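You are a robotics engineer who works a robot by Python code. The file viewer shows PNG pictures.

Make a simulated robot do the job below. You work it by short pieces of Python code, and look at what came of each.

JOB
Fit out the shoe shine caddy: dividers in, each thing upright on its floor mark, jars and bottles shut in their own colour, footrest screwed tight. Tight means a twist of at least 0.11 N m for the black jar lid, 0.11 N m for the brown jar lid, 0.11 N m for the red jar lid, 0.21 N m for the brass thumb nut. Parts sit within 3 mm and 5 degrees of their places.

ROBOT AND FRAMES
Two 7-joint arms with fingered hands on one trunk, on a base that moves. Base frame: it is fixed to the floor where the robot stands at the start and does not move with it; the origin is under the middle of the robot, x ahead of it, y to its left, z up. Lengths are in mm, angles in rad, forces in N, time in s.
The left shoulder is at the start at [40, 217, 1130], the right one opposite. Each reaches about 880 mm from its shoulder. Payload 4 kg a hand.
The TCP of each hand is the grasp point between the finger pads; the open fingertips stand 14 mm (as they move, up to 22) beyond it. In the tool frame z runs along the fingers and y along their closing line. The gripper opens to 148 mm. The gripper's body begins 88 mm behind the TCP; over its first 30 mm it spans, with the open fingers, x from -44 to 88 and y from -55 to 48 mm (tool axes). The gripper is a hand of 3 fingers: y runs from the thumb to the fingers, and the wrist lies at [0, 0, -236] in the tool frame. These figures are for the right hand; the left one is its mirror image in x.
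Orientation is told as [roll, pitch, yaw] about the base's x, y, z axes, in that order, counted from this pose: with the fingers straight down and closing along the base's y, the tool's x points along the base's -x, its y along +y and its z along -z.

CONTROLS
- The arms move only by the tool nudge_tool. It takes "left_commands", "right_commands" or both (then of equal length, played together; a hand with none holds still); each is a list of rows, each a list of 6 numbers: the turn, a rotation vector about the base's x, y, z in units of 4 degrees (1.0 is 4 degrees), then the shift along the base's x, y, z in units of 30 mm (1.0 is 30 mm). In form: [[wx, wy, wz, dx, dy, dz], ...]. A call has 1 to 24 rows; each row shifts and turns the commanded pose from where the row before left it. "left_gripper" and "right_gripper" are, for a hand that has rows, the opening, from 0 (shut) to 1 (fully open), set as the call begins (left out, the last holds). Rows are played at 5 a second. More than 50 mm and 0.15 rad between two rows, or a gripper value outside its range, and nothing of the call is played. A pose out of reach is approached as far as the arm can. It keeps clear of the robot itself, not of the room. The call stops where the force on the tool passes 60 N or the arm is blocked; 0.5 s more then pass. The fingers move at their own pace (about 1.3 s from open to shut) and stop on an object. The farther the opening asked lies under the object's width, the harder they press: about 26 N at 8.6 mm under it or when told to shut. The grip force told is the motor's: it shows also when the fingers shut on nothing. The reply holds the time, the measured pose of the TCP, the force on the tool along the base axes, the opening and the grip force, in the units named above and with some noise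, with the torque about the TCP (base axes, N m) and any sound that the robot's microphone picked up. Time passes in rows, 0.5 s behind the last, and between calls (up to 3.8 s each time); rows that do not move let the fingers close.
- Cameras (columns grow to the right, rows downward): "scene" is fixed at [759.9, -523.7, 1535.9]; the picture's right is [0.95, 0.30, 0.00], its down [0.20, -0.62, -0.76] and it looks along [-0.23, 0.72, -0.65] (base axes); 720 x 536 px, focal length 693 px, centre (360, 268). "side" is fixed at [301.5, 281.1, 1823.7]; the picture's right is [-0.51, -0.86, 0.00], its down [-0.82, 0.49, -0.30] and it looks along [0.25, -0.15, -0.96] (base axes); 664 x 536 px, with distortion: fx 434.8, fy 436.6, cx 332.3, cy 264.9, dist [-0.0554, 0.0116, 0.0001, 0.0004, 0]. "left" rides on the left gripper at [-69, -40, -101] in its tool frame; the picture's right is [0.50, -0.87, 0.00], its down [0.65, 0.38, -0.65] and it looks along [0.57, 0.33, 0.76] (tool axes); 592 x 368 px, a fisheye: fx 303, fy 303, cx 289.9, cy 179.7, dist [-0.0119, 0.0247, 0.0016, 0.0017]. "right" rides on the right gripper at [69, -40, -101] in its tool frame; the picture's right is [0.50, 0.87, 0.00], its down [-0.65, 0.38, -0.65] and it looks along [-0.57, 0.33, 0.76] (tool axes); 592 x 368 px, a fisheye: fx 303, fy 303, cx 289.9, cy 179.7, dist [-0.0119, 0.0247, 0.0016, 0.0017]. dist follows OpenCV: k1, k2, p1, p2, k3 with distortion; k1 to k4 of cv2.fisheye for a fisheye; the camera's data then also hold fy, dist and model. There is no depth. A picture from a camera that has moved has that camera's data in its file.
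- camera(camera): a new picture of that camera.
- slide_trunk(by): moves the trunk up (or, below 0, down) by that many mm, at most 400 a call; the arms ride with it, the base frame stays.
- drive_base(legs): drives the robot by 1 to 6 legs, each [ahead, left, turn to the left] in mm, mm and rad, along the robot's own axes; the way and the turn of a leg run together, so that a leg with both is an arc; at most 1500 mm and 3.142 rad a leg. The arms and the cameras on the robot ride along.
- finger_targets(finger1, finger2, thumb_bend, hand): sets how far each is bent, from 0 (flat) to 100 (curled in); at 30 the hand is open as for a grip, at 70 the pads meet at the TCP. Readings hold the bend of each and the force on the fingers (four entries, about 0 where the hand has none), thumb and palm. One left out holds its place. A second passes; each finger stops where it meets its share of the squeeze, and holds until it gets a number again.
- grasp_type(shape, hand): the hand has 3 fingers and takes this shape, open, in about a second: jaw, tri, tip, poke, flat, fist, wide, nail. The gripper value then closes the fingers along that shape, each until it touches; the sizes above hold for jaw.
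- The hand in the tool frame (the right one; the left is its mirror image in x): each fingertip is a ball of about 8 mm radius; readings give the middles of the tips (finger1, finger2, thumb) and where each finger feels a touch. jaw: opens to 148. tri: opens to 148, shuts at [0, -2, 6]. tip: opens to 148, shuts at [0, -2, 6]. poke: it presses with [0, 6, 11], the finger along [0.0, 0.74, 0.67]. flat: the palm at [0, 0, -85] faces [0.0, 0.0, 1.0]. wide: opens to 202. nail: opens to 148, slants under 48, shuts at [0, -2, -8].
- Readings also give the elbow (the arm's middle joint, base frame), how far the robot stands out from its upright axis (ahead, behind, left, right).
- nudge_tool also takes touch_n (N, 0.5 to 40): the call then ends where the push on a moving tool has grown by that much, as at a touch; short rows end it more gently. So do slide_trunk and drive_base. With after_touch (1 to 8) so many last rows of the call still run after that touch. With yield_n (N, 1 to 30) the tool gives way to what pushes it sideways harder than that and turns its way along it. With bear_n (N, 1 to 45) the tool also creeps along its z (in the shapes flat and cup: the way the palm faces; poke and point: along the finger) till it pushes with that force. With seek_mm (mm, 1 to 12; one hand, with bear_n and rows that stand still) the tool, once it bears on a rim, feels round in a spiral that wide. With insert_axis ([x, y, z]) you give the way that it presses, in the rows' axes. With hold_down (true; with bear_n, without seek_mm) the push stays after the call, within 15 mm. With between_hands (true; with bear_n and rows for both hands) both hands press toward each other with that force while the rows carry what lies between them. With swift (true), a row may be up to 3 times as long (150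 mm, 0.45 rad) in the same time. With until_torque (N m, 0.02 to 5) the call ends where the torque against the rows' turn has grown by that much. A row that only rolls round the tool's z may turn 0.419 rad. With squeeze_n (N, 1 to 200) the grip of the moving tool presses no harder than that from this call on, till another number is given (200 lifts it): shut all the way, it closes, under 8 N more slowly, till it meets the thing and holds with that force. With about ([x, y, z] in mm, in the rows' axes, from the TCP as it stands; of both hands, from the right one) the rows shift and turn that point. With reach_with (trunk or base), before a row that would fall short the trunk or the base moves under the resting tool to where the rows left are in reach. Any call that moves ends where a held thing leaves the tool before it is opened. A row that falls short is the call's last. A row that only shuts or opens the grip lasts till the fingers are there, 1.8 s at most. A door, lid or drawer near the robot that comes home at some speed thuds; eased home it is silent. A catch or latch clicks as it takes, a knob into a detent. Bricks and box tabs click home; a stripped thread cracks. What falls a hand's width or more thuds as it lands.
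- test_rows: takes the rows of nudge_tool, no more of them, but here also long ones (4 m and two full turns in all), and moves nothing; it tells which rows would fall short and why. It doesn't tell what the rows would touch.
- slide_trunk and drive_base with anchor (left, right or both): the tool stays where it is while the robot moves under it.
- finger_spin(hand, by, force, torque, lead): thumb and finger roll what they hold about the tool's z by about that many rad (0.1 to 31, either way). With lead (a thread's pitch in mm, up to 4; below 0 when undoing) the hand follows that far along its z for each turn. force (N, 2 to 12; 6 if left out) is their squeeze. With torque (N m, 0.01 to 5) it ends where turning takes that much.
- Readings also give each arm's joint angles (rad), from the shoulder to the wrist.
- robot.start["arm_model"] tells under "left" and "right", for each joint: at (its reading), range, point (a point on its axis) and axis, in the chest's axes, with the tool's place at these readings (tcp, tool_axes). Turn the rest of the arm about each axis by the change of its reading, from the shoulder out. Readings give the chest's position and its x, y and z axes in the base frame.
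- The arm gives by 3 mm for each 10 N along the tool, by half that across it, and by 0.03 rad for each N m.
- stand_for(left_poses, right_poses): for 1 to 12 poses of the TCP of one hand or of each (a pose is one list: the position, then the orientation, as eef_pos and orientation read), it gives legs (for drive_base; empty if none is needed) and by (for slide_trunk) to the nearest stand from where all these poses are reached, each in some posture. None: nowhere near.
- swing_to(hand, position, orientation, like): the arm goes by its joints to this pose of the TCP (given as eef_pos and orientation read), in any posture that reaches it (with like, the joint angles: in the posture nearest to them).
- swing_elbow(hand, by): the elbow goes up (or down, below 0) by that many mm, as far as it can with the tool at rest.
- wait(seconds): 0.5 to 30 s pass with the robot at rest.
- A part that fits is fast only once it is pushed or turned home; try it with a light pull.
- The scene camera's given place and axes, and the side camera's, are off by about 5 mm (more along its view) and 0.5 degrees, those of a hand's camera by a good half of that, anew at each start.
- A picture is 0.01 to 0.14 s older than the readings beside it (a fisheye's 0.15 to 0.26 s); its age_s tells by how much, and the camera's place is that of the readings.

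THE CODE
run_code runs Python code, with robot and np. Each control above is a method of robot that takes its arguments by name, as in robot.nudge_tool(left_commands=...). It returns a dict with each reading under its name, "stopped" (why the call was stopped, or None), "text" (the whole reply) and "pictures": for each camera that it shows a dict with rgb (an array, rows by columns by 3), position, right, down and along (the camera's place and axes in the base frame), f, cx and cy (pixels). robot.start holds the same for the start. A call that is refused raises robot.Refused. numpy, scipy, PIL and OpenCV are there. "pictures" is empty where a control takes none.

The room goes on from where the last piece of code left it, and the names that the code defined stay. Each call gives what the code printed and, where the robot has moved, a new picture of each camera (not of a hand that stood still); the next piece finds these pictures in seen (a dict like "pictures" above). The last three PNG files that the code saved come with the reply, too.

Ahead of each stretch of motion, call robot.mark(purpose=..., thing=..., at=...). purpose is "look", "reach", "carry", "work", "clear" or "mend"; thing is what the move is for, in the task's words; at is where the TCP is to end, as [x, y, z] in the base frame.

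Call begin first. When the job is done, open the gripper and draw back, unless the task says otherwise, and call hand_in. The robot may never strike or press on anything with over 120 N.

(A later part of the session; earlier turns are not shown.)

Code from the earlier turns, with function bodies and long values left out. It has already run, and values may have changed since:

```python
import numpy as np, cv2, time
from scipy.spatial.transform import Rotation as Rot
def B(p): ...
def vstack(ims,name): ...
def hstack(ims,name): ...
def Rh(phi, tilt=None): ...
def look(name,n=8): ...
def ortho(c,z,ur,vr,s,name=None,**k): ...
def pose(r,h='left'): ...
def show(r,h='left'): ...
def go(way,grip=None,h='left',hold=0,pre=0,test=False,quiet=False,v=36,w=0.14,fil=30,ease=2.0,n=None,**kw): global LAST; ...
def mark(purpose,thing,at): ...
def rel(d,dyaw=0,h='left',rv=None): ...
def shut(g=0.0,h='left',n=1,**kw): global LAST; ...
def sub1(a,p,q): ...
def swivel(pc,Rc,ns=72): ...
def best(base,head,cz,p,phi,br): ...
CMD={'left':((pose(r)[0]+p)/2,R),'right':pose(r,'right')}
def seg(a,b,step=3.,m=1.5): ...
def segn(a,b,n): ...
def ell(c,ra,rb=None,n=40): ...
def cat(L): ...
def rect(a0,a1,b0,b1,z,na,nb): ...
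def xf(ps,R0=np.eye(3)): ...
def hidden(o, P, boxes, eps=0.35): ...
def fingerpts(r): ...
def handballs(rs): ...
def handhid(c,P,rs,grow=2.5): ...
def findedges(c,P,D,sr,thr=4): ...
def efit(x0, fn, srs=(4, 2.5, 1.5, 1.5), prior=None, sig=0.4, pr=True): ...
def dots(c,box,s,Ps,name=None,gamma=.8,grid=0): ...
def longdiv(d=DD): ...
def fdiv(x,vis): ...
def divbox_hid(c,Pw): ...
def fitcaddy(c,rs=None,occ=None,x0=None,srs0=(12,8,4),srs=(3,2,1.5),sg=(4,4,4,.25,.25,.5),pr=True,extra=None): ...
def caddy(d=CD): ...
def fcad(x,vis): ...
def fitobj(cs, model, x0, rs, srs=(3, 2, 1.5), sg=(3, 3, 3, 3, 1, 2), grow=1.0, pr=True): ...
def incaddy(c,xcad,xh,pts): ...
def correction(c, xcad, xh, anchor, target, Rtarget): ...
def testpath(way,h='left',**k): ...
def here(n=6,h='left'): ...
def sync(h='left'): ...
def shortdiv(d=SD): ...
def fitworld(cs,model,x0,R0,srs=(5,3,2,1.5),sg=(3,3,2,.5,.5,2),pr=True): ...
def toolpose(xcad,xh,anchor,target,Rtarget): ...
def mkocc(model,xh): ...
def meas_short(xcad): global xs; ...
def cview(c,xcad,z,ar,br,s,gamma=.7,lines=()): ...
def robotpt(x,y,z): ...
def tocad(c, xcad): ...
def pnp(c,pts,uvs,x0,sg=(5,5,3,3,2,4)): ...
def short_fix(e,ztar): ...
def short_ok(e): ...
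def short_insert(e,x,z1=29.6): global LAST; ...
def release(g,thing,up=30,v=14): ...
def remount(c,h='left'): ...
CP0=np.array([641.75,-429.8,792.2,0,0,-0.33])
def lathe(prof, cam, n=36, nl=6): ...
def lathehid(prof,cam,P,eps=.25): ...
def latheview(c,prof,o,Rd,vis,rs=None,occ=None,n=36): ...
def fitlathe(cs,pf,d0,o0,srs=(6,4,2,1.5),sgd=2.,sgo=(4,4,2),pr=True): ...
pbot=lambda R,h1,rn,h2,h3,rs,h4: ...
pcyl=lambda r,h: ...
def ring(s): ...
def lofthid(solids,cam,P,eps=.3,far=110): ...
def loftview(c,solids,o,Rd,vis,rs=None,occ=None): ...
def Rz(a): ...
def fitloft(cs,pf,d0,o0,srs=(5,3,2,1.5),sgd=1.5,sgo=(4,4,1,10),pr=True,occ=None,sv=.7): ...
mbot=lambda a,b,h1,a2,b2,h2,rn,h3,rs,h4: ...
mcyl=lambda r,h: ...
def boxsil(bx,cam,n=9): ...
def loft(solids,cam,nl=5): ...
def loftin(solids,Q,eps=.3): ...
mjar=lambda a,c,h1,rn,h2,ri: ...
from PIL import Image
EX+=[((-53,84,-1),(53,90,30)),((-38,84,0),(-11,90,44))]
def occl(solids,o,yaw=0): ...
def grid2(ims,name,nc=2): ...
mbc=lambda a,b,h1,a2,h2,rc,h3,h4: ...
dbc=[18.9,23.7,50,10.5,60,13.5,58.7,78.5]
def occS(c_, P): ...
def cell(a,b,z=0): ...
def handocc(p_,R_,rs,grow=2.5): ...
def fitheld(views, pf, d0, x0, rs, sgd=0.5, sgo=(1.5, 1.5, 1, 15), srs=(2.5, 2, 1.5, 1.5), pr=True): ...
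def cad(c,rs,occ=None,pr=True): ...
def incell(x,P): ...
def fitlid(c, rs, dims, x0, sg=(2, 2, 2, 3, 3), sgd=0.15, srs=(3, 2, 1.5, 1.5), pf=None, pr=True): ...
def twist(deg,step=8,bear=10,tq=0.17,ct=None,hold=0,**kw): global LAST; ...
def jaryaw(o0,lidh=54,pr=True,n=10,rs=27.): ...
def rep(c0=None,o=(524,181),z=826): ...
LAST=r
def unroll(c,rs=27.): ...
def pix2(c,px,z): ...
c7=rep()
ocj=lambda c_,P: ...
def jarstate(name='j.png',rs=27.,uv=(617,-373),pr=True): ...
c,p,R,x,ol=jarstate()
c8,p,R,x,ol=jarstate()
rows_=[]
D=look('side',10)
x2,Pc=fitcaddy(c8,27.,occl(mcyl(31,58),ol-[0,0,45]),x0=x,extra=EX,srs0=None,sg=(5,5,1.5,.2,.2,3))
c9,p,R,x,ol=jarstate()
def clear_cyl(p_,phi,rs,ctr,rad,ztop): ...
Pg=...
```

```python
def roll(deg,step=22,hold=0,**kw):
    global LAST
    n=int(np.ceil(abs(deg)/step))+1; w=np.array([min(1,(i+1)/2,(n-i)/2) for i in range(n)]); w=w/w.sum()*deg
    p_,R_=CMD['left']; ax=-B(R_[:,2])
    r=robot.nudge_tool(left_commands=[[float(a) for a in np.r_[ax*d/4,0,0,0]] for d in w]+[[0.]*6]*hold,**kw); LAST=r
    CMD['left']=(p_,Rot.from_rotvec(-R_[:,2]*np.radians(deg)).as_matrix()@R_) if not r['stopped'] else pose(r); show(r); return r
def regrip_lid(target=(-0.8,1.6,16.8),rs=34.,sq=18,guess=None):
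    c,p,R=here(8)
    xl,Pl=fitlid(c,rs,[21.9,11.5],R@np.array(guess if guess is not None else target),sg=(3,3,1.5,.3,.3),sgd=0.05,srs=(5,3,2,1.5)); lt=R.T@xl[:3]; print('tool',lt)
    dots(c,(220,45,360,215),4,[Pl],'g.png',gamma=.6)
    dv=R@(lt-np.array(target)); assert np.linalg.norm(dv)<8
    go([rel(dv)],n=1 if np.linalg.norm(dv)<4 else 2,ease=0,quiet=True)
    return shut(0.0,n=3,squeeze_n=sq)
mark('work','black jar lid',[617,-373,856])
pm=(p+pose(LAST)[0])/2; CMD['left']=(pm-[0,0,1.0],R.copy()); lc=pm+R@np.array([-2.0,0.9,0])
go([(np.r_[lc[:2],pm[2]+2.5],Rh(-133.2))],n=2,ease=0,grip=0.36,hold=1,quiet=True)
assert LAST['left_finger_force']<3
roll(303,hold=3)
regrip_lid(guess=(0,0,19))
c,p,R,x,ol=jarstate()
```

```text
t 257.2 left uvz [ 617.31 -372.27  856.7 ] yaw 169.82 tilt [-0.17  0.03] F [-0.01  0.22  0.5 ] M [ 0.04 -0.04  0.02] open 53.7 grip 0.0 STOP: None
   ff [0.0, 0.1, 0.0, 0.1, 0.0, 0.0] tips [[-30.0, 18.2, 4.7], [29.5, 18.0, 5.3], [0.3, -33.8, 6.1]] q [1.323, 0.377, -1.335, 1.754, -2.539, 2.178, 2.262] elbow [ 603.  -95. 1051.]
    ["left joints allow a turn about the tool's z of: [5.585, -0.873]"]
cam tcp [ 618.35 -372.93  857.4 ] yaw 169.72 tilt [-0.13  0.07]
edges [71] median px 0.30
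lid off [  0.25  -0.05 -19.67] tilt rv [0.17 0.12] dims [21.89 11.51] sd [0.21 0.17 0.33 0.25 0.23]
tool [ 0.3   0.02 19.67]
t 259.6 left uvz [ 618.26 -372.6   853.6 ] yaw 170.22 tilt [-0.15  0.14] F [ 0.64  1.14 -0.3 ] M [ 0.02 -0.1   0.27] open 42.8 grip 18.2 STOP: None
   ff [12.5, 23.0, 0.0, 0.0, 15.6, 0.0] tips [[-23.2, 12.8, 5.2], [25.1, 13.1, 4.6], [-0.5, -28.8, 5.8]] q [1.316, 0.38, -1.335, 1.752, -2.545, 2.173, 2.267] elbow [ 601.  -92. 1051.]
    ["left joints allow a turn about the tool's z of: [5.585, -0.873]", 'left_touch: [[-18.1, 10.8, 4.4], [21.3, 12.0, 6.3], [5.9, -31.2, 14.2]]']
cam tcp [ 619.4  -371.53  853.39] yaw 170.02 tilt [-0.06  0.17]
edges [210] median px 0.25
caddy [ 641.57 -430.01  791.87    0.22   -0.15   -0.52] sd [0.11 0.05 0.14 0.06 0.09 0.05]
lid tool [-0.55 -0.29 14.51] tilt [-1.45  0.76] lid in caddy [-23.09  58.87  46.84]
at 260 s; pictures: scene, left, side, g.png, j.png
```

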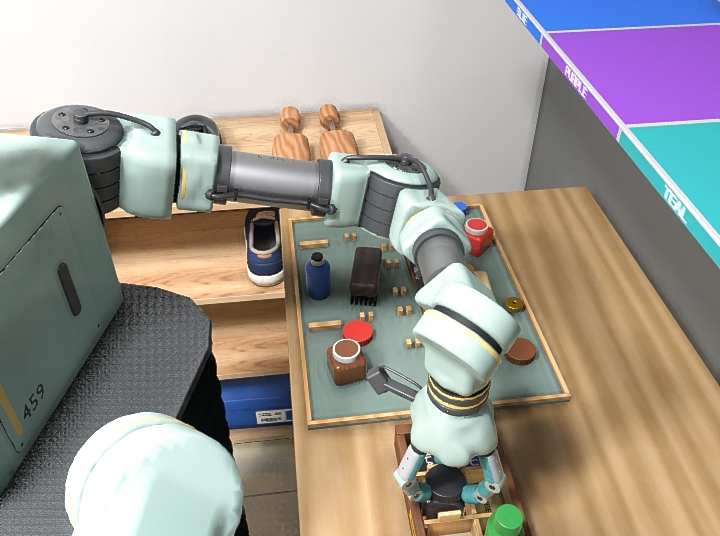

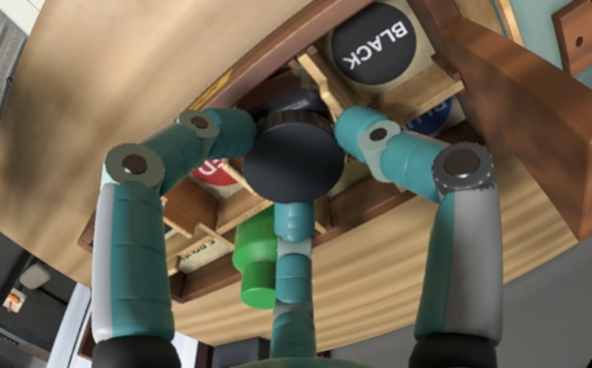

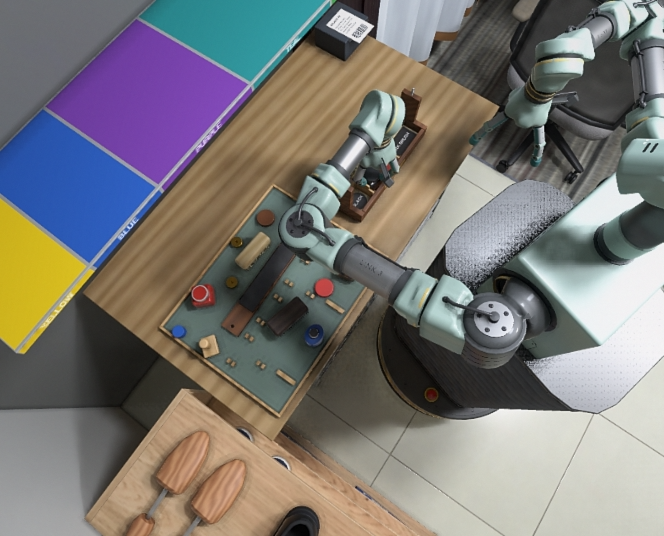

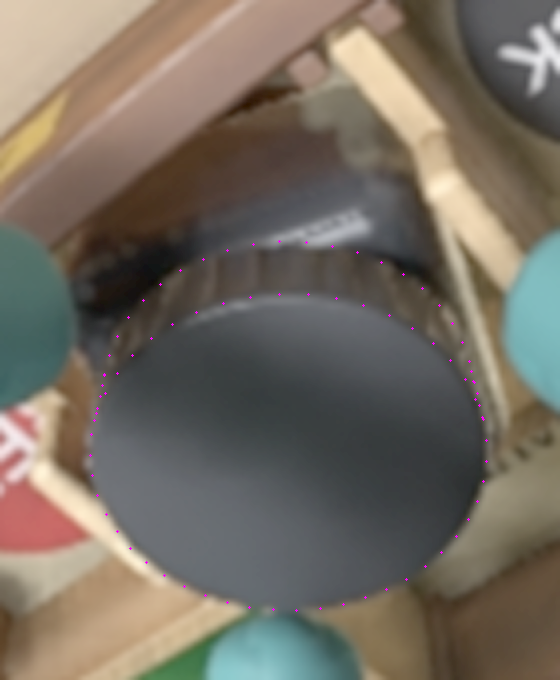

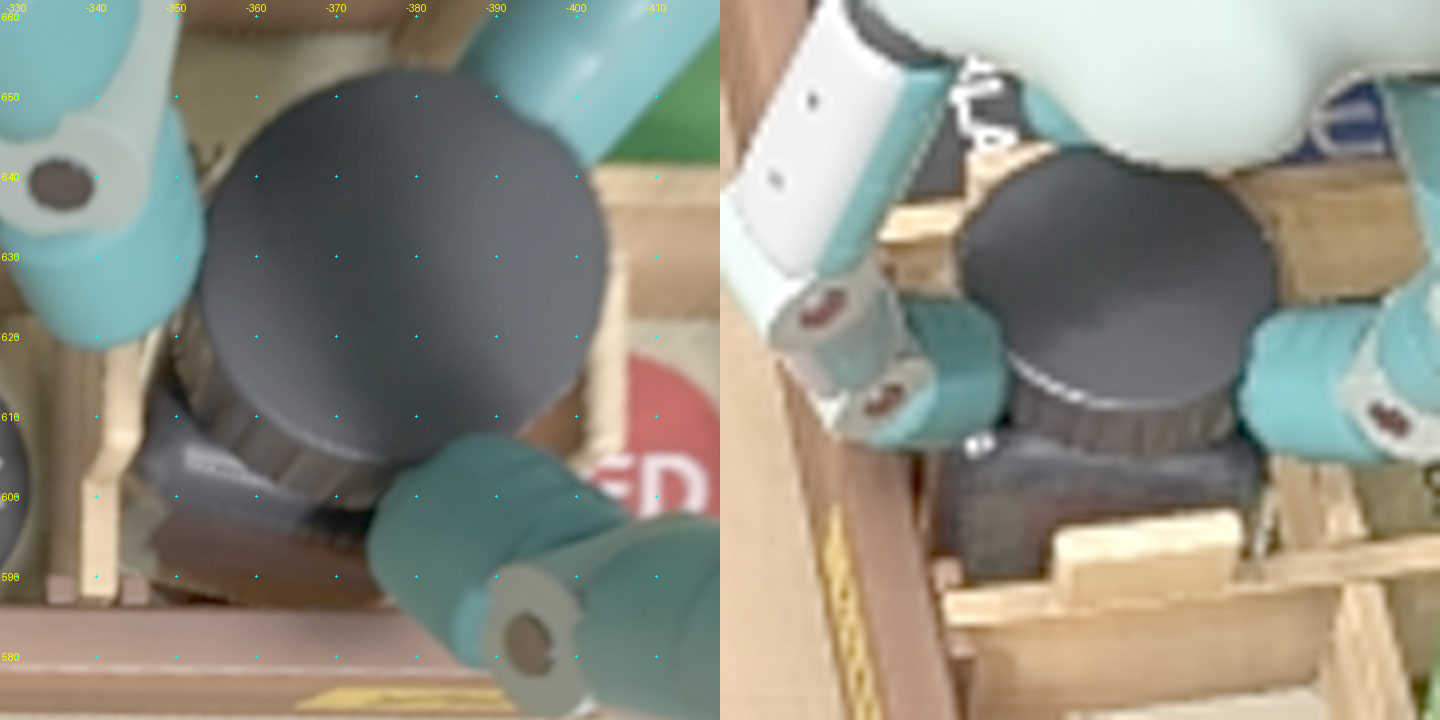

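```python
def boxedges(b,n=12):
    (x0,y0,z0),(x1,y1,z1)=b; P=[]
    for t in np.linspace(0,1,n):
        for y in (y0,y1): P.append([x0+(x1-x0)*t,y,z1])
    return np.array(P)
def showdiv(cc,xx,box,s):
    o,Rd=xf(xx); P=np.concatenate([boxedges(((-52,b-2,0),(52,b+2,29.3)),30) for b in (87.1,26.1,-34.9)]); Q=np.concatenate([boxedges(((-37,b-2,0),(-12,b+2,43.5)),10) for b in (87.1,26.1,-34.9)])
    return dots(cc,box,s,[o+P@Rd.T,o+Q@Rd.T],gamma=.7)
hstack([showdiv(c,x,(200,30,400,230),5)],'l.png')
S=look('scene',10)
x9,_=cad(c9,27.,occl(mcyl(31,58),ol-[0,0,45]),pr=False)
hstack([showdiv(c9,x9,(80,20,400,200),4)],'k.png')
showdiv(S,CP0,(400,440,520,536),10).save('s.png')
```

```text
at 260 s; pictures: l.png, k.png, s.png
```

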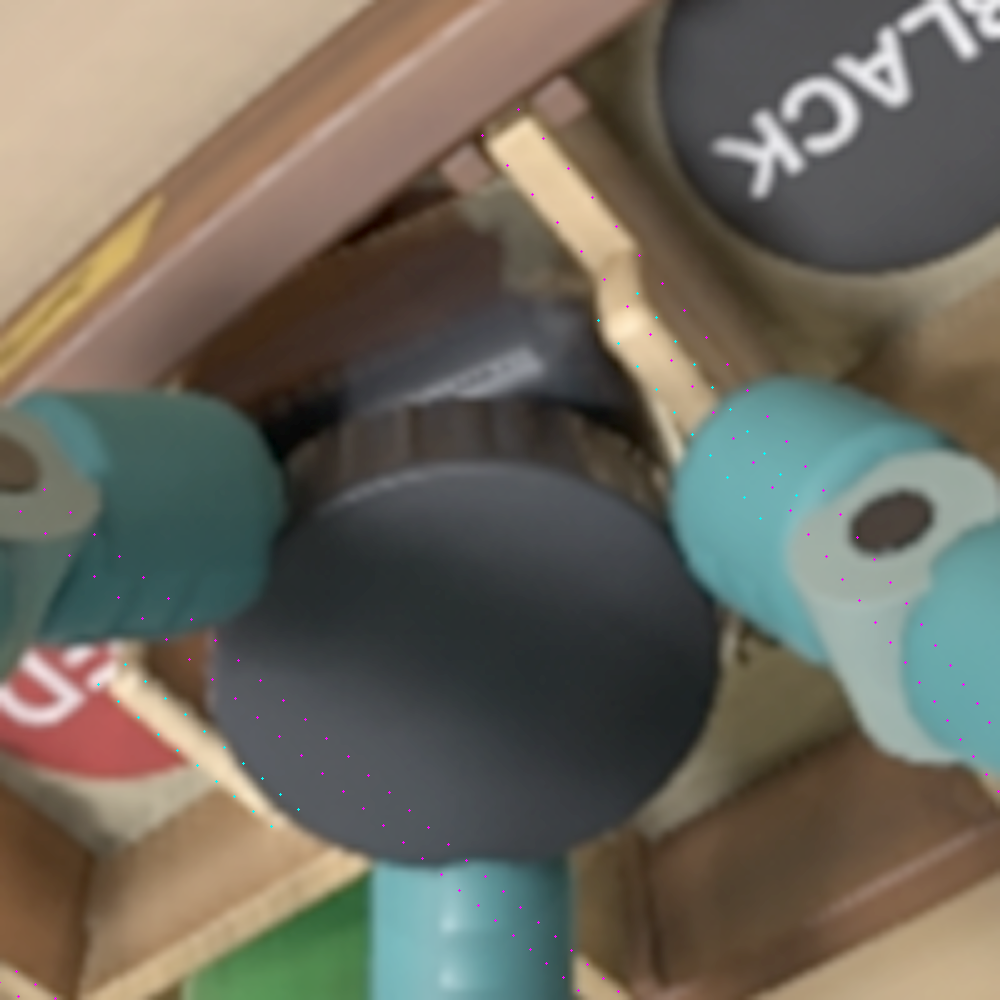

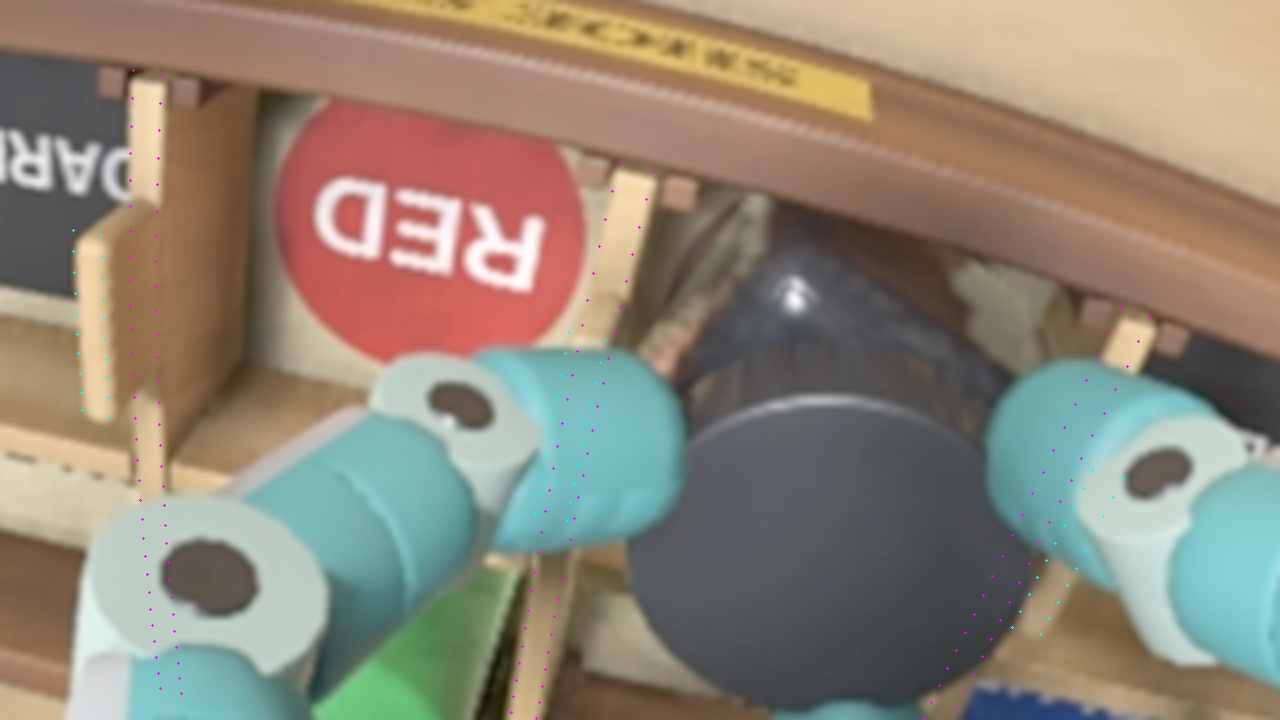

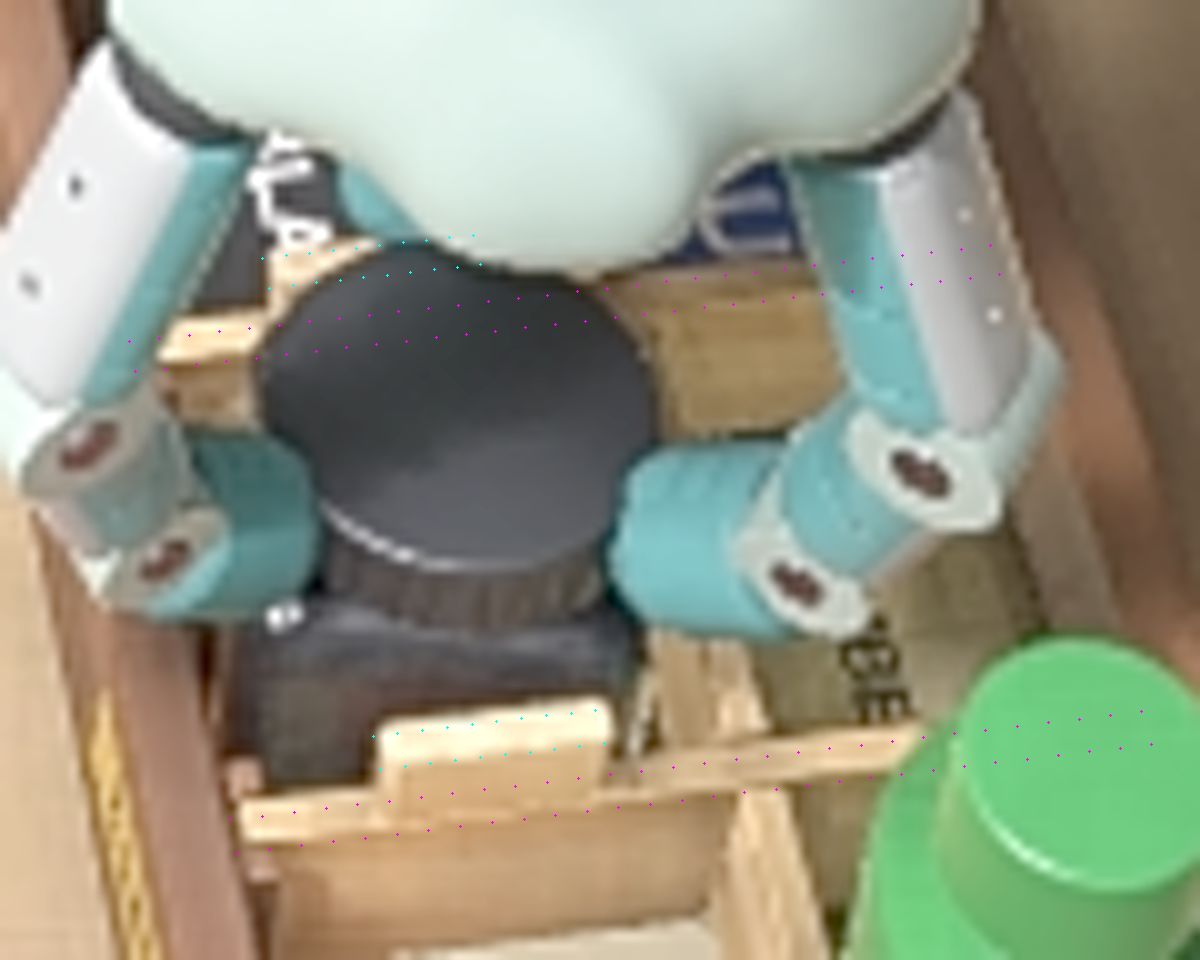

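```python
mark('mend','black jar lid',[618,-372,855])
go([rel((0,0,1.6))],n=1,ease=0,grip=0.35,hold=4,quiet=True); show(LAST)
c,p,R=here(10)
xl,Pl=fitlid(c,34.,[21.9,11.5],R@np.array([-0.5,1,17.4]),sg=(3,3,1.5,.3,.3),sgd=0.05,srs=(5,3,2,1.5)); lt=R.T@xl[:3]; print('tool',lt)
x,Pc=cad(c,34.,occl(mcyl(31,58),p+xl[:3]-[0,0,45])); print(incell(x,p+xl[:3]),incell(x,p))
```

```text
t 261.0 left uvz [ 618.18 -371.35  855.3 ] yaw 169.64 tilt [-0.16  0.09] F [-0.33  0.71 -0.5 ] M [0. 0. 0.] open 51.7 grip 0.1 STOP: None
   ff [0.0, 0.0, 0.0, 0.1, 0.0, 0.0] tips [[-28.9, 16.7, 4.6], [29.0, 16.7, 6.6], [-0.1, -32.5, 5.3]] q [1.321, 0.38, -1.335, 1.752, -2.538, 2.175, 2.257] elbow [ 603.  -95. 1051.]
    ["left joints allow a turn about the tool's z of: [5.585, -0.873]"]
cam tcp [ 619.88 -373.22  855.17] yaw 169.56 tilt [-0.18  0.15]
edges [69] median px 0.27
lid off [ -0.98  -0.35 -18.01] tilt rv [0.33 0.04] dims [21.9 11.5] sd [0.2  0.17 0.33 0.25 0.24]
tool [-0.83  0.56 18.01]
edges [212] median px 0.19
caddy [ 642.39 -431.18  791.46    0.31   -0.05   -0.38] sd [0.1  0.05 0.11 0.06 0.07 0.05]
[-23.83  57.7   45.41] [-22.84  58.16  63.42]
at 261 s; pictures: scene, left, side
```

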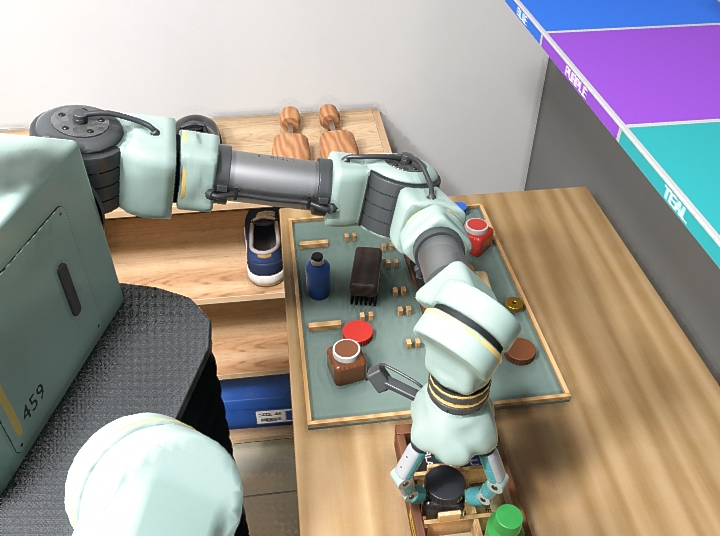

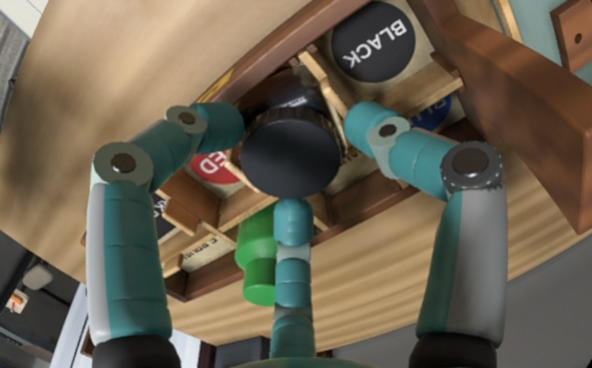

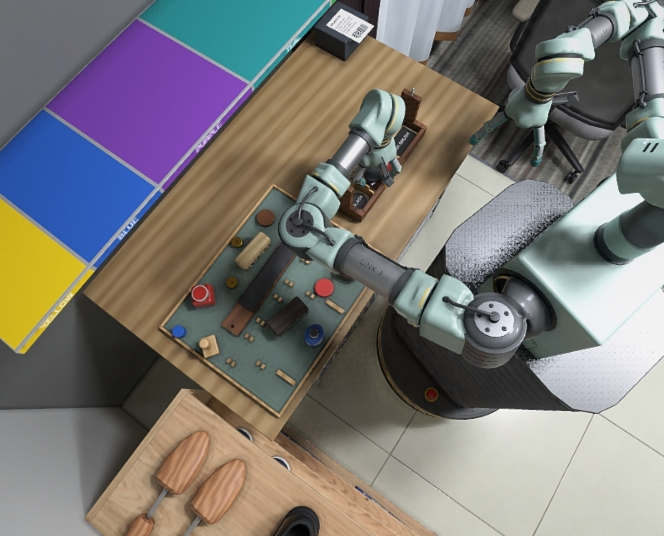

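```python
go([rel((-0.3,0.5,-0.7))],n=1,ease=0,quiet=True)
r=shut(0.0,n=3,squeeze_n=18)
lidt=np.array([-1.0,1.0,16.8])
c,p,R,x,ol=jarstate()
```

```text
t 263.0 left uvz [ 618.85 -371.1   855.2 ] yaw 169.64 tilt [-0.16  0.09] F [0.  0.  0.5] M [-0.02 -0.05  0.04] open 39.9 grip 13.0 STOP: None
   ff [11.6, 12.3, 0.1, 0.1, 10.5, 0.0] tips [[-22.8, 12.9, 6.0], [25.9, 13.5, 5.6], [-0.7, -26.2, 5.4]] q [1.319, 0.382, -1.335, 1.754, -2.539, 2.173, 2.258] elbow [ 603.  -95. 1051.]
    ["left joints allow a turn about the tool's z of: [5.585, -0.873]", 'left_touch: [[-17.2, 10.8, 6.2], [21.0, 12.4, 5.8], [1.0, -21.5, 6.1]]']
cam tcp [ 618.77 -372.22  855.76] yaw 169.60 tilt [-0.19  0.03]
edges [209] median px 0.20
caddy [ 641.7  -430.7   792.74    0.19   -0.08   -0.36] sd [0.1  0.04 0.11 0.05 0.07 0.05]
lid tool [-0.22  0.32 17.25] tilt [0.33 0.35] lid in caddy [-23.57  58.22  45.61]
at 263 s; pictures: scene, left, side, j.png
```

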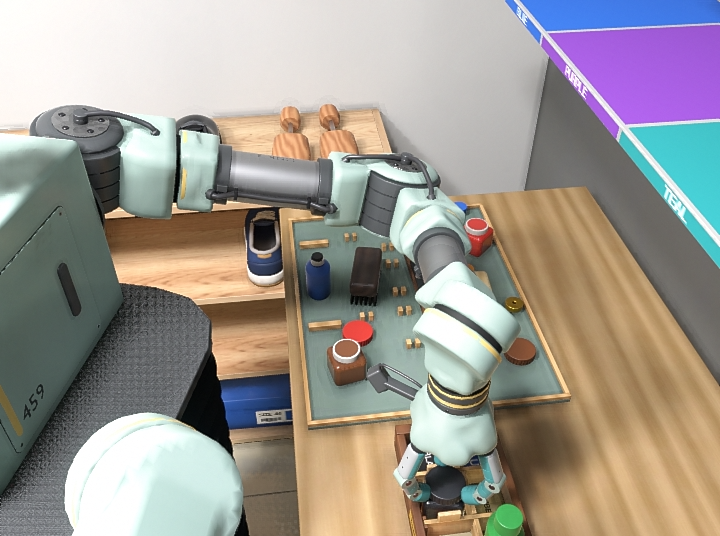

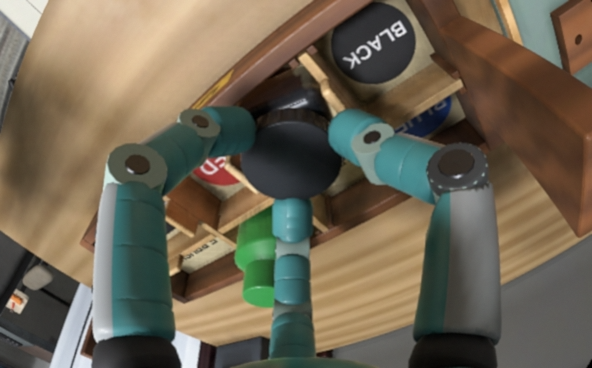

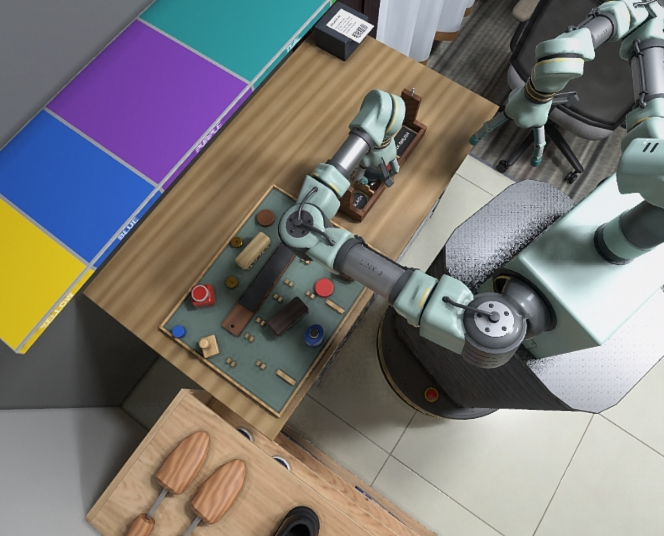

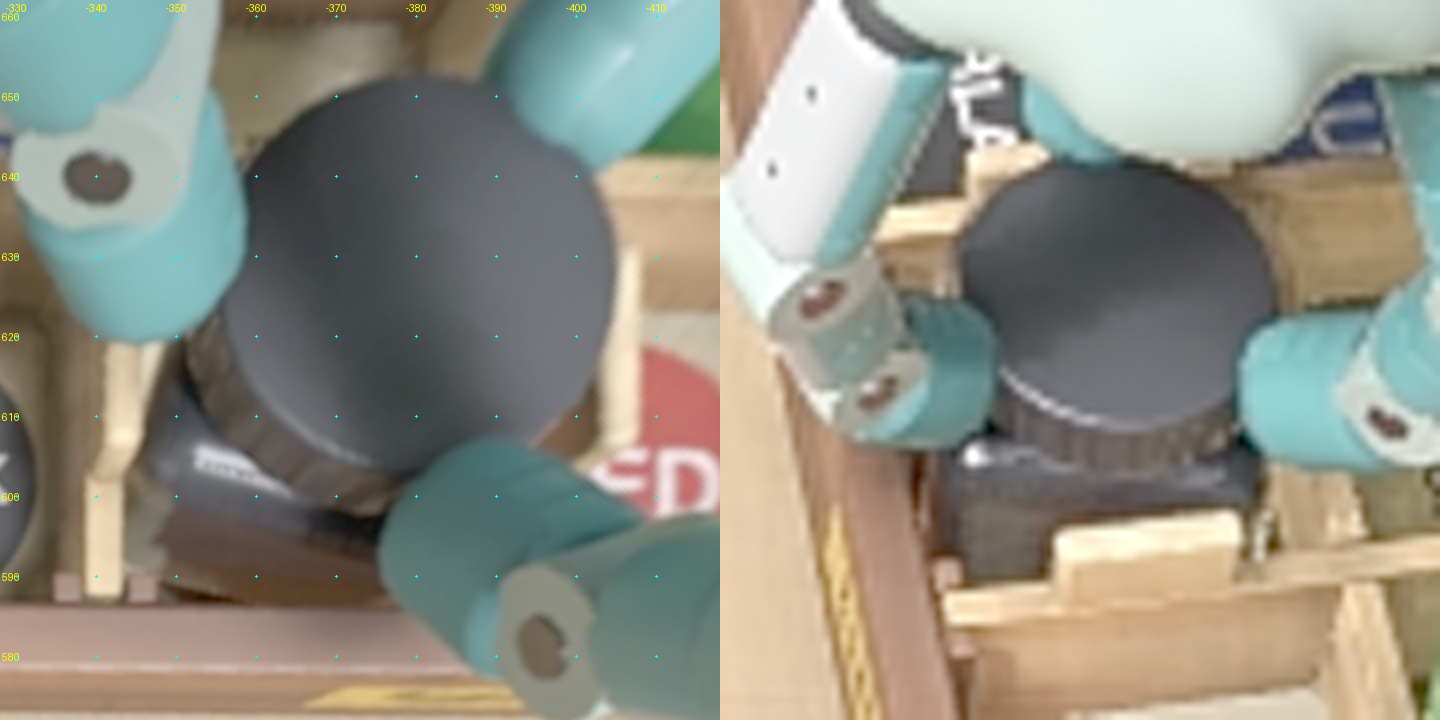

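```python
lidt=np.array([-0.5,0.8,17.2])
mark('work','black jar lid',[618,-372,855])
r=twist(132,step=6,bear=0,tq=0.15,hold=2)
c,p,R,x,ol=jarstate()
```

```text
t 268.0 left uvz [ 619.34 -372.66  854.8 ] yaw 37.74 tilt [0.29 0.  ] F [ 2.39 -0.56 -0.1 ] M [-0.02 -0.09  0.06] open 39.7 grip 17.9 STOP: None
   ff [16.0, 17.1, 0.0, 0.1, 15.6, 0.1] tips [[-23.6, 14.0, 6.8], [24.5, 15.1, 4.6], [-0.5, -25.1, 5.1]] q [1.574, 0.391, -1.696, 1.754, -2.136, 1.742, 0.22] elbow [ 611.  -92. 1126.]
    ["left joints allow a turn about the tool's z of: [3.316, -3.316]", 'left_touch: [[-18.0, 11.2, 6.1], [20.9, 11.8, 5.5], [1.5, -21.0, 6.0]]']
cam tcp [ 620.   -373.07  854.51] yaw 37.64 tilt [0.27 0.11]
edges [228] median px 0.20
caddy [ 642.13 -430.78  792.14   -0.03    0.05   -0.95] sd [0.05 0.06 0.07 0.04 0.07 0.02]
lid tool [-0.6  -0.55 16.63] tilt [-0.2  -2.97] lid in caddy [-22.24  57.28  45.76]
at 268 s; pictures: scene, left, side, j.png
```

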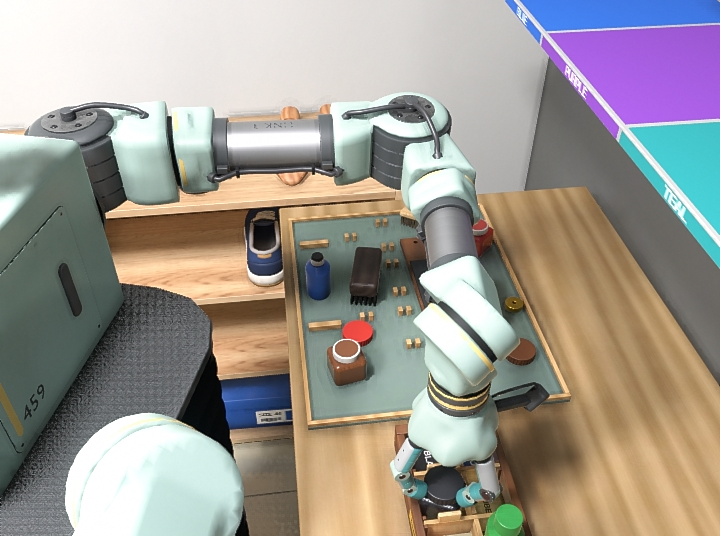

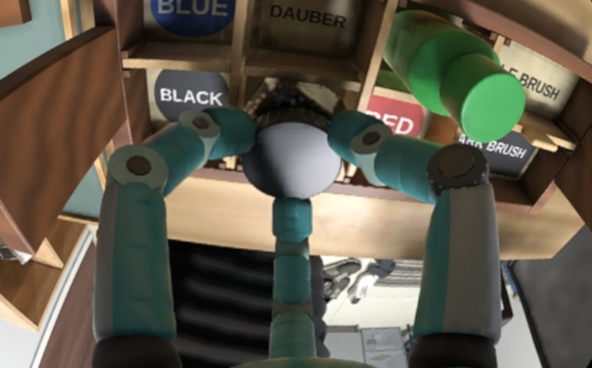

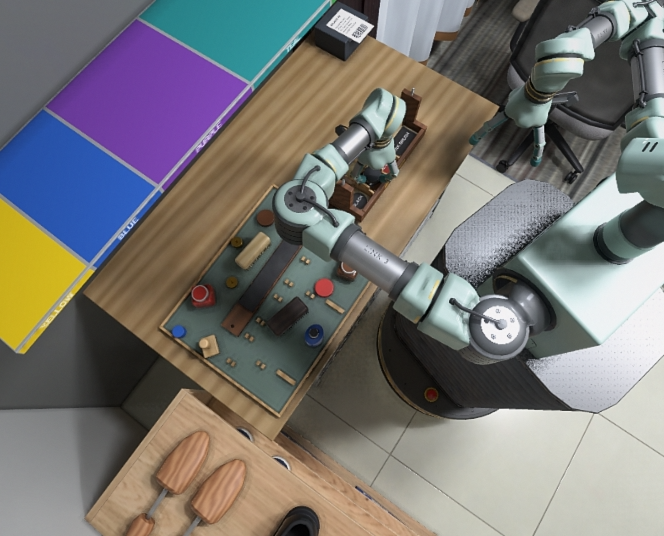

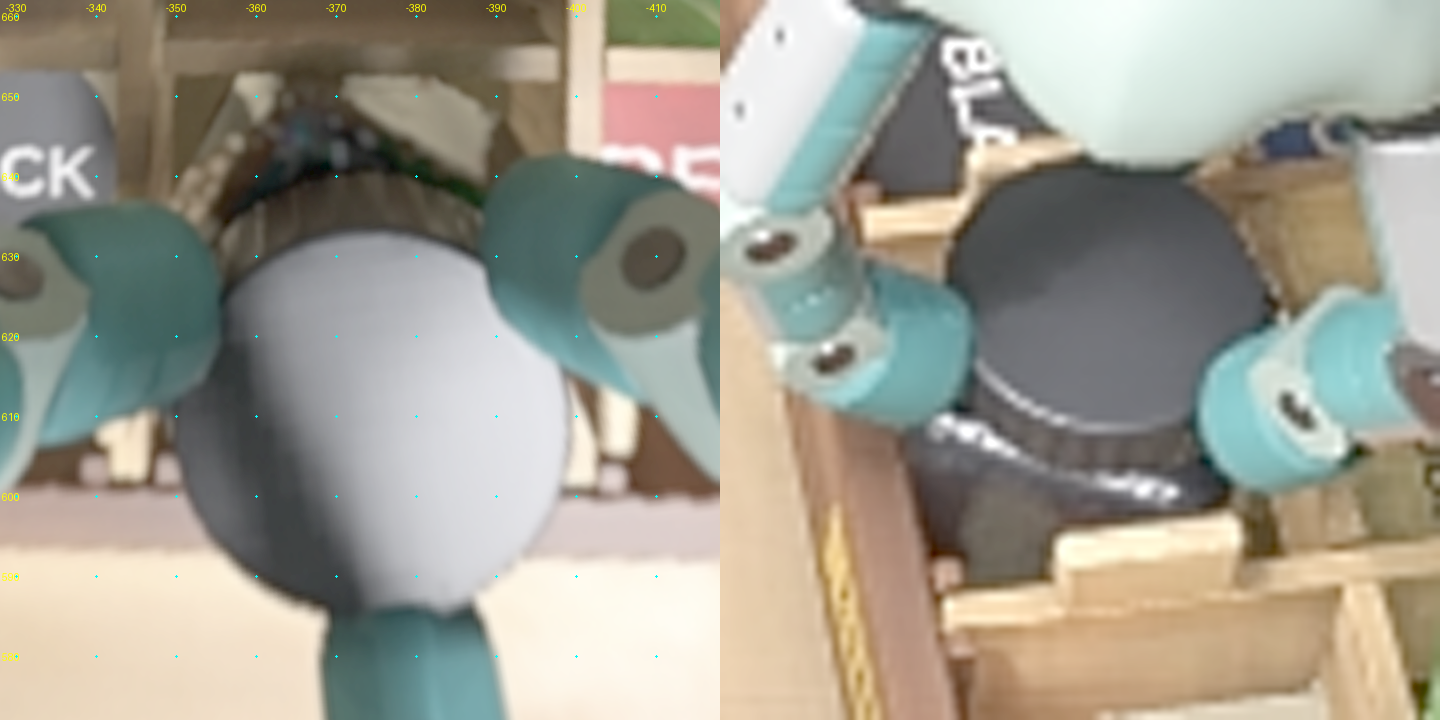

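```python
lidt=np.array([-0.3,0.3,16.8])
r=twist(36,step=3,bear=0,tq=0.13,hold=2)
c,p,R,x,ol=jarstate()
```

```text
t 270.9 left uvz [ 620.27 -373.97  855.1 ] yaw 15.97 tilt [ 0.25 -0.05] F [ 0.19 -1.96  0.4 ] M [-0.   -0.08  0.19] open 39.5 grip 18.1 STOP: stopped in row 8 (left hand): the torque grew by the amount asked; the commanded pose is now the measured one
   ff [15.9, 17.5, 0.1, 0.0, 15.2, 0.0] tips [[-21.7, 14.7, 6.6], [25.1, 13.9, 5.4], [-0.1, -25.8, 4.9]] q [1.609, 0.384, -1.747, 1.749, -2.084, 1.684, -0.136] elbow [ 607.  -95. 1140.]
    ["left joints allow a turn about the tool's z of: [2.967, -3.665]", 'stopped in row 8 (left hand): the torque grew by the amount asked; the commanded pose is now the measured one', 'left_touch: [[-17.7, 12.0, 6.3], [21.1, 11.7, 4.3], [1.7, -21.6, 5.7]]']
cam tcp [ 618.63 -373.42  853.8 ] yaw 16.07 tilt [0.25 0.12]
edges [206] median px 0.21
caddy [ 641.89 -430.15  791.33   -0.06   -0.26    0.41] sd [0.06 0.09 0.08 0.05 0.06 0.03]
lid tool [-0.92 -0.65 16.53] tilt [-0.48 -2.59] lid in caddy [-21.51  56.5   46.1 ]
at 271 s; pictures: scene, left, side, j.png
```

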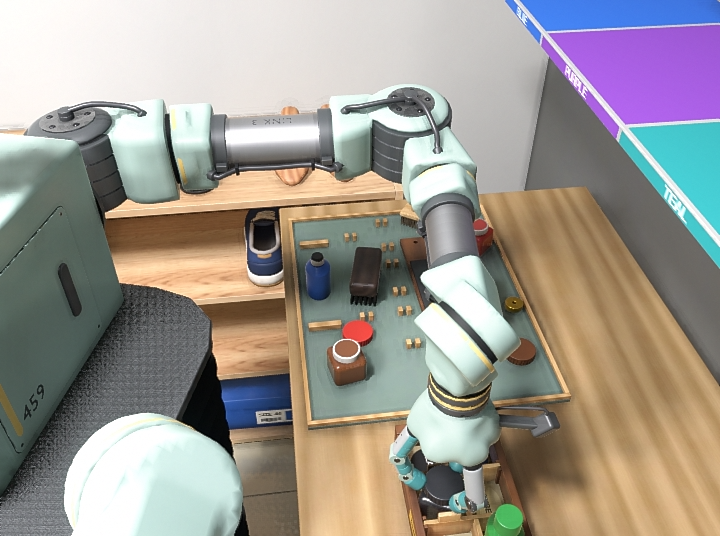

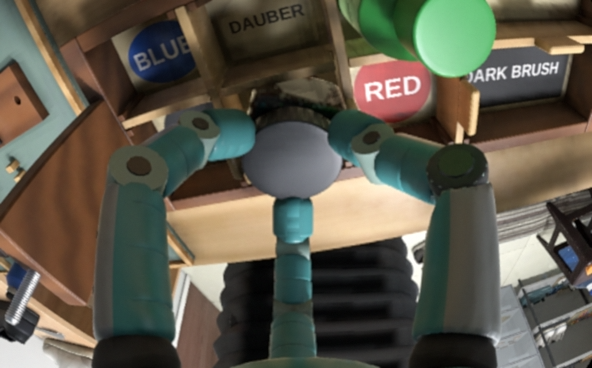

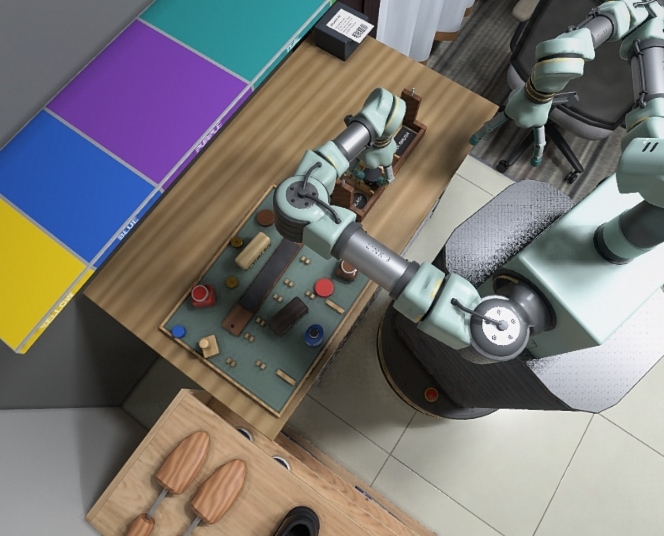

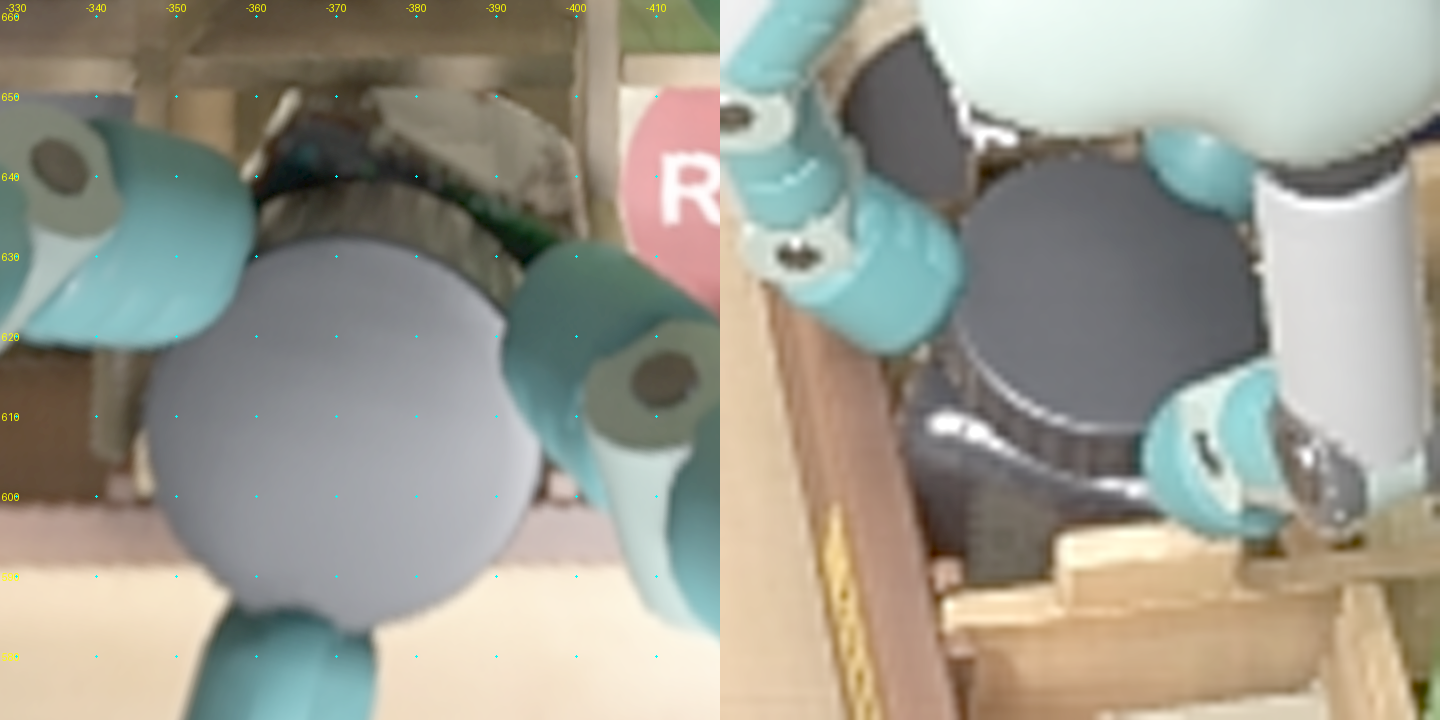

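```python
mark('work','black jar',[618,-373,855])
r=twist(-5,step=2.5,bear=0,tq=0,hold=1)
r=twist(-30,step=4,bear=0,tq=0.10,hold=3)
c,p,R,x,ol=jarstate()
```

```text
t 272.0 left uvz [ 618.53 -374.38  854.6 ] yaw 20.78 tilt [0.21 0.08] F [ 2.27  0.6  -0.5 ] M [-0.01 -0.03  0.02] open 39.5 grip 17.9 STOP: None
   ff [18.9, 16.2, 0.0, 0.0, 14.5, 0.0] tips [[-24.3, 12.0, 6.2], [24.3, 15.8, 5.4], [-0.1, -25.8, 4.9]] q [1.602, 0.384, -1.737, 1.752, -2.094, 1.696, -0.054] elbow [ 610.  -97. 1136.]
    ["left joints allow a turn about the tool's z of: [2.967, -3.491]", 'left_touch: [[-18.9, 9.6, 6.3], [20.0, 13.1, 4.9], [0.5, -21.5, 5.2]]']
t 274.3 left uvz [ 618.48 -374.25  854.9 ] yaw 50.80 tilt [ 0.41 -0.04] F [0.43 0.46 0.9 ] M [ 0.02  0.01 -0.01] open 39.6 grip 12.7 STOP: None
   ff [11.3, 14.1, 0.0, 0.0, 9.5, 0.0] tips [[-23.3, 13.7, 5.9], [24.9, 14.0, 5.2], [-0.1, -25.8, 4.9]] q [1.559, 0.391, -1.674, 1.754, -2.159, 1.766, 0.438] elbow [ 610.  -95. 1124.]
    ["left joints allow a turn about the tool's z of: [3.491, -2.967]", 'left_touch: [[-18.3, 11.9, 5.6], [20.9, 12.9, 5.8], [0.4, -21.1, 5.7]]']
cam tcp [ 618.32 -374.81  853.93] yaw 50.64 tilt [ 0.37 -0.03]
edges [262] median px 0.25
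caddy [ 641.4  -431.61  791.24   -0.11    0.17   -0.54] sd [0.05 0.05 0.07 0.04 0.06 0.03]
lid tool [-0.57  0.41 17.75] tilt [-0.09 -1.32] lid in caddy [-23.6   57.19  44.97]
at 274 s; pictures: scene, left, side, j.png
```

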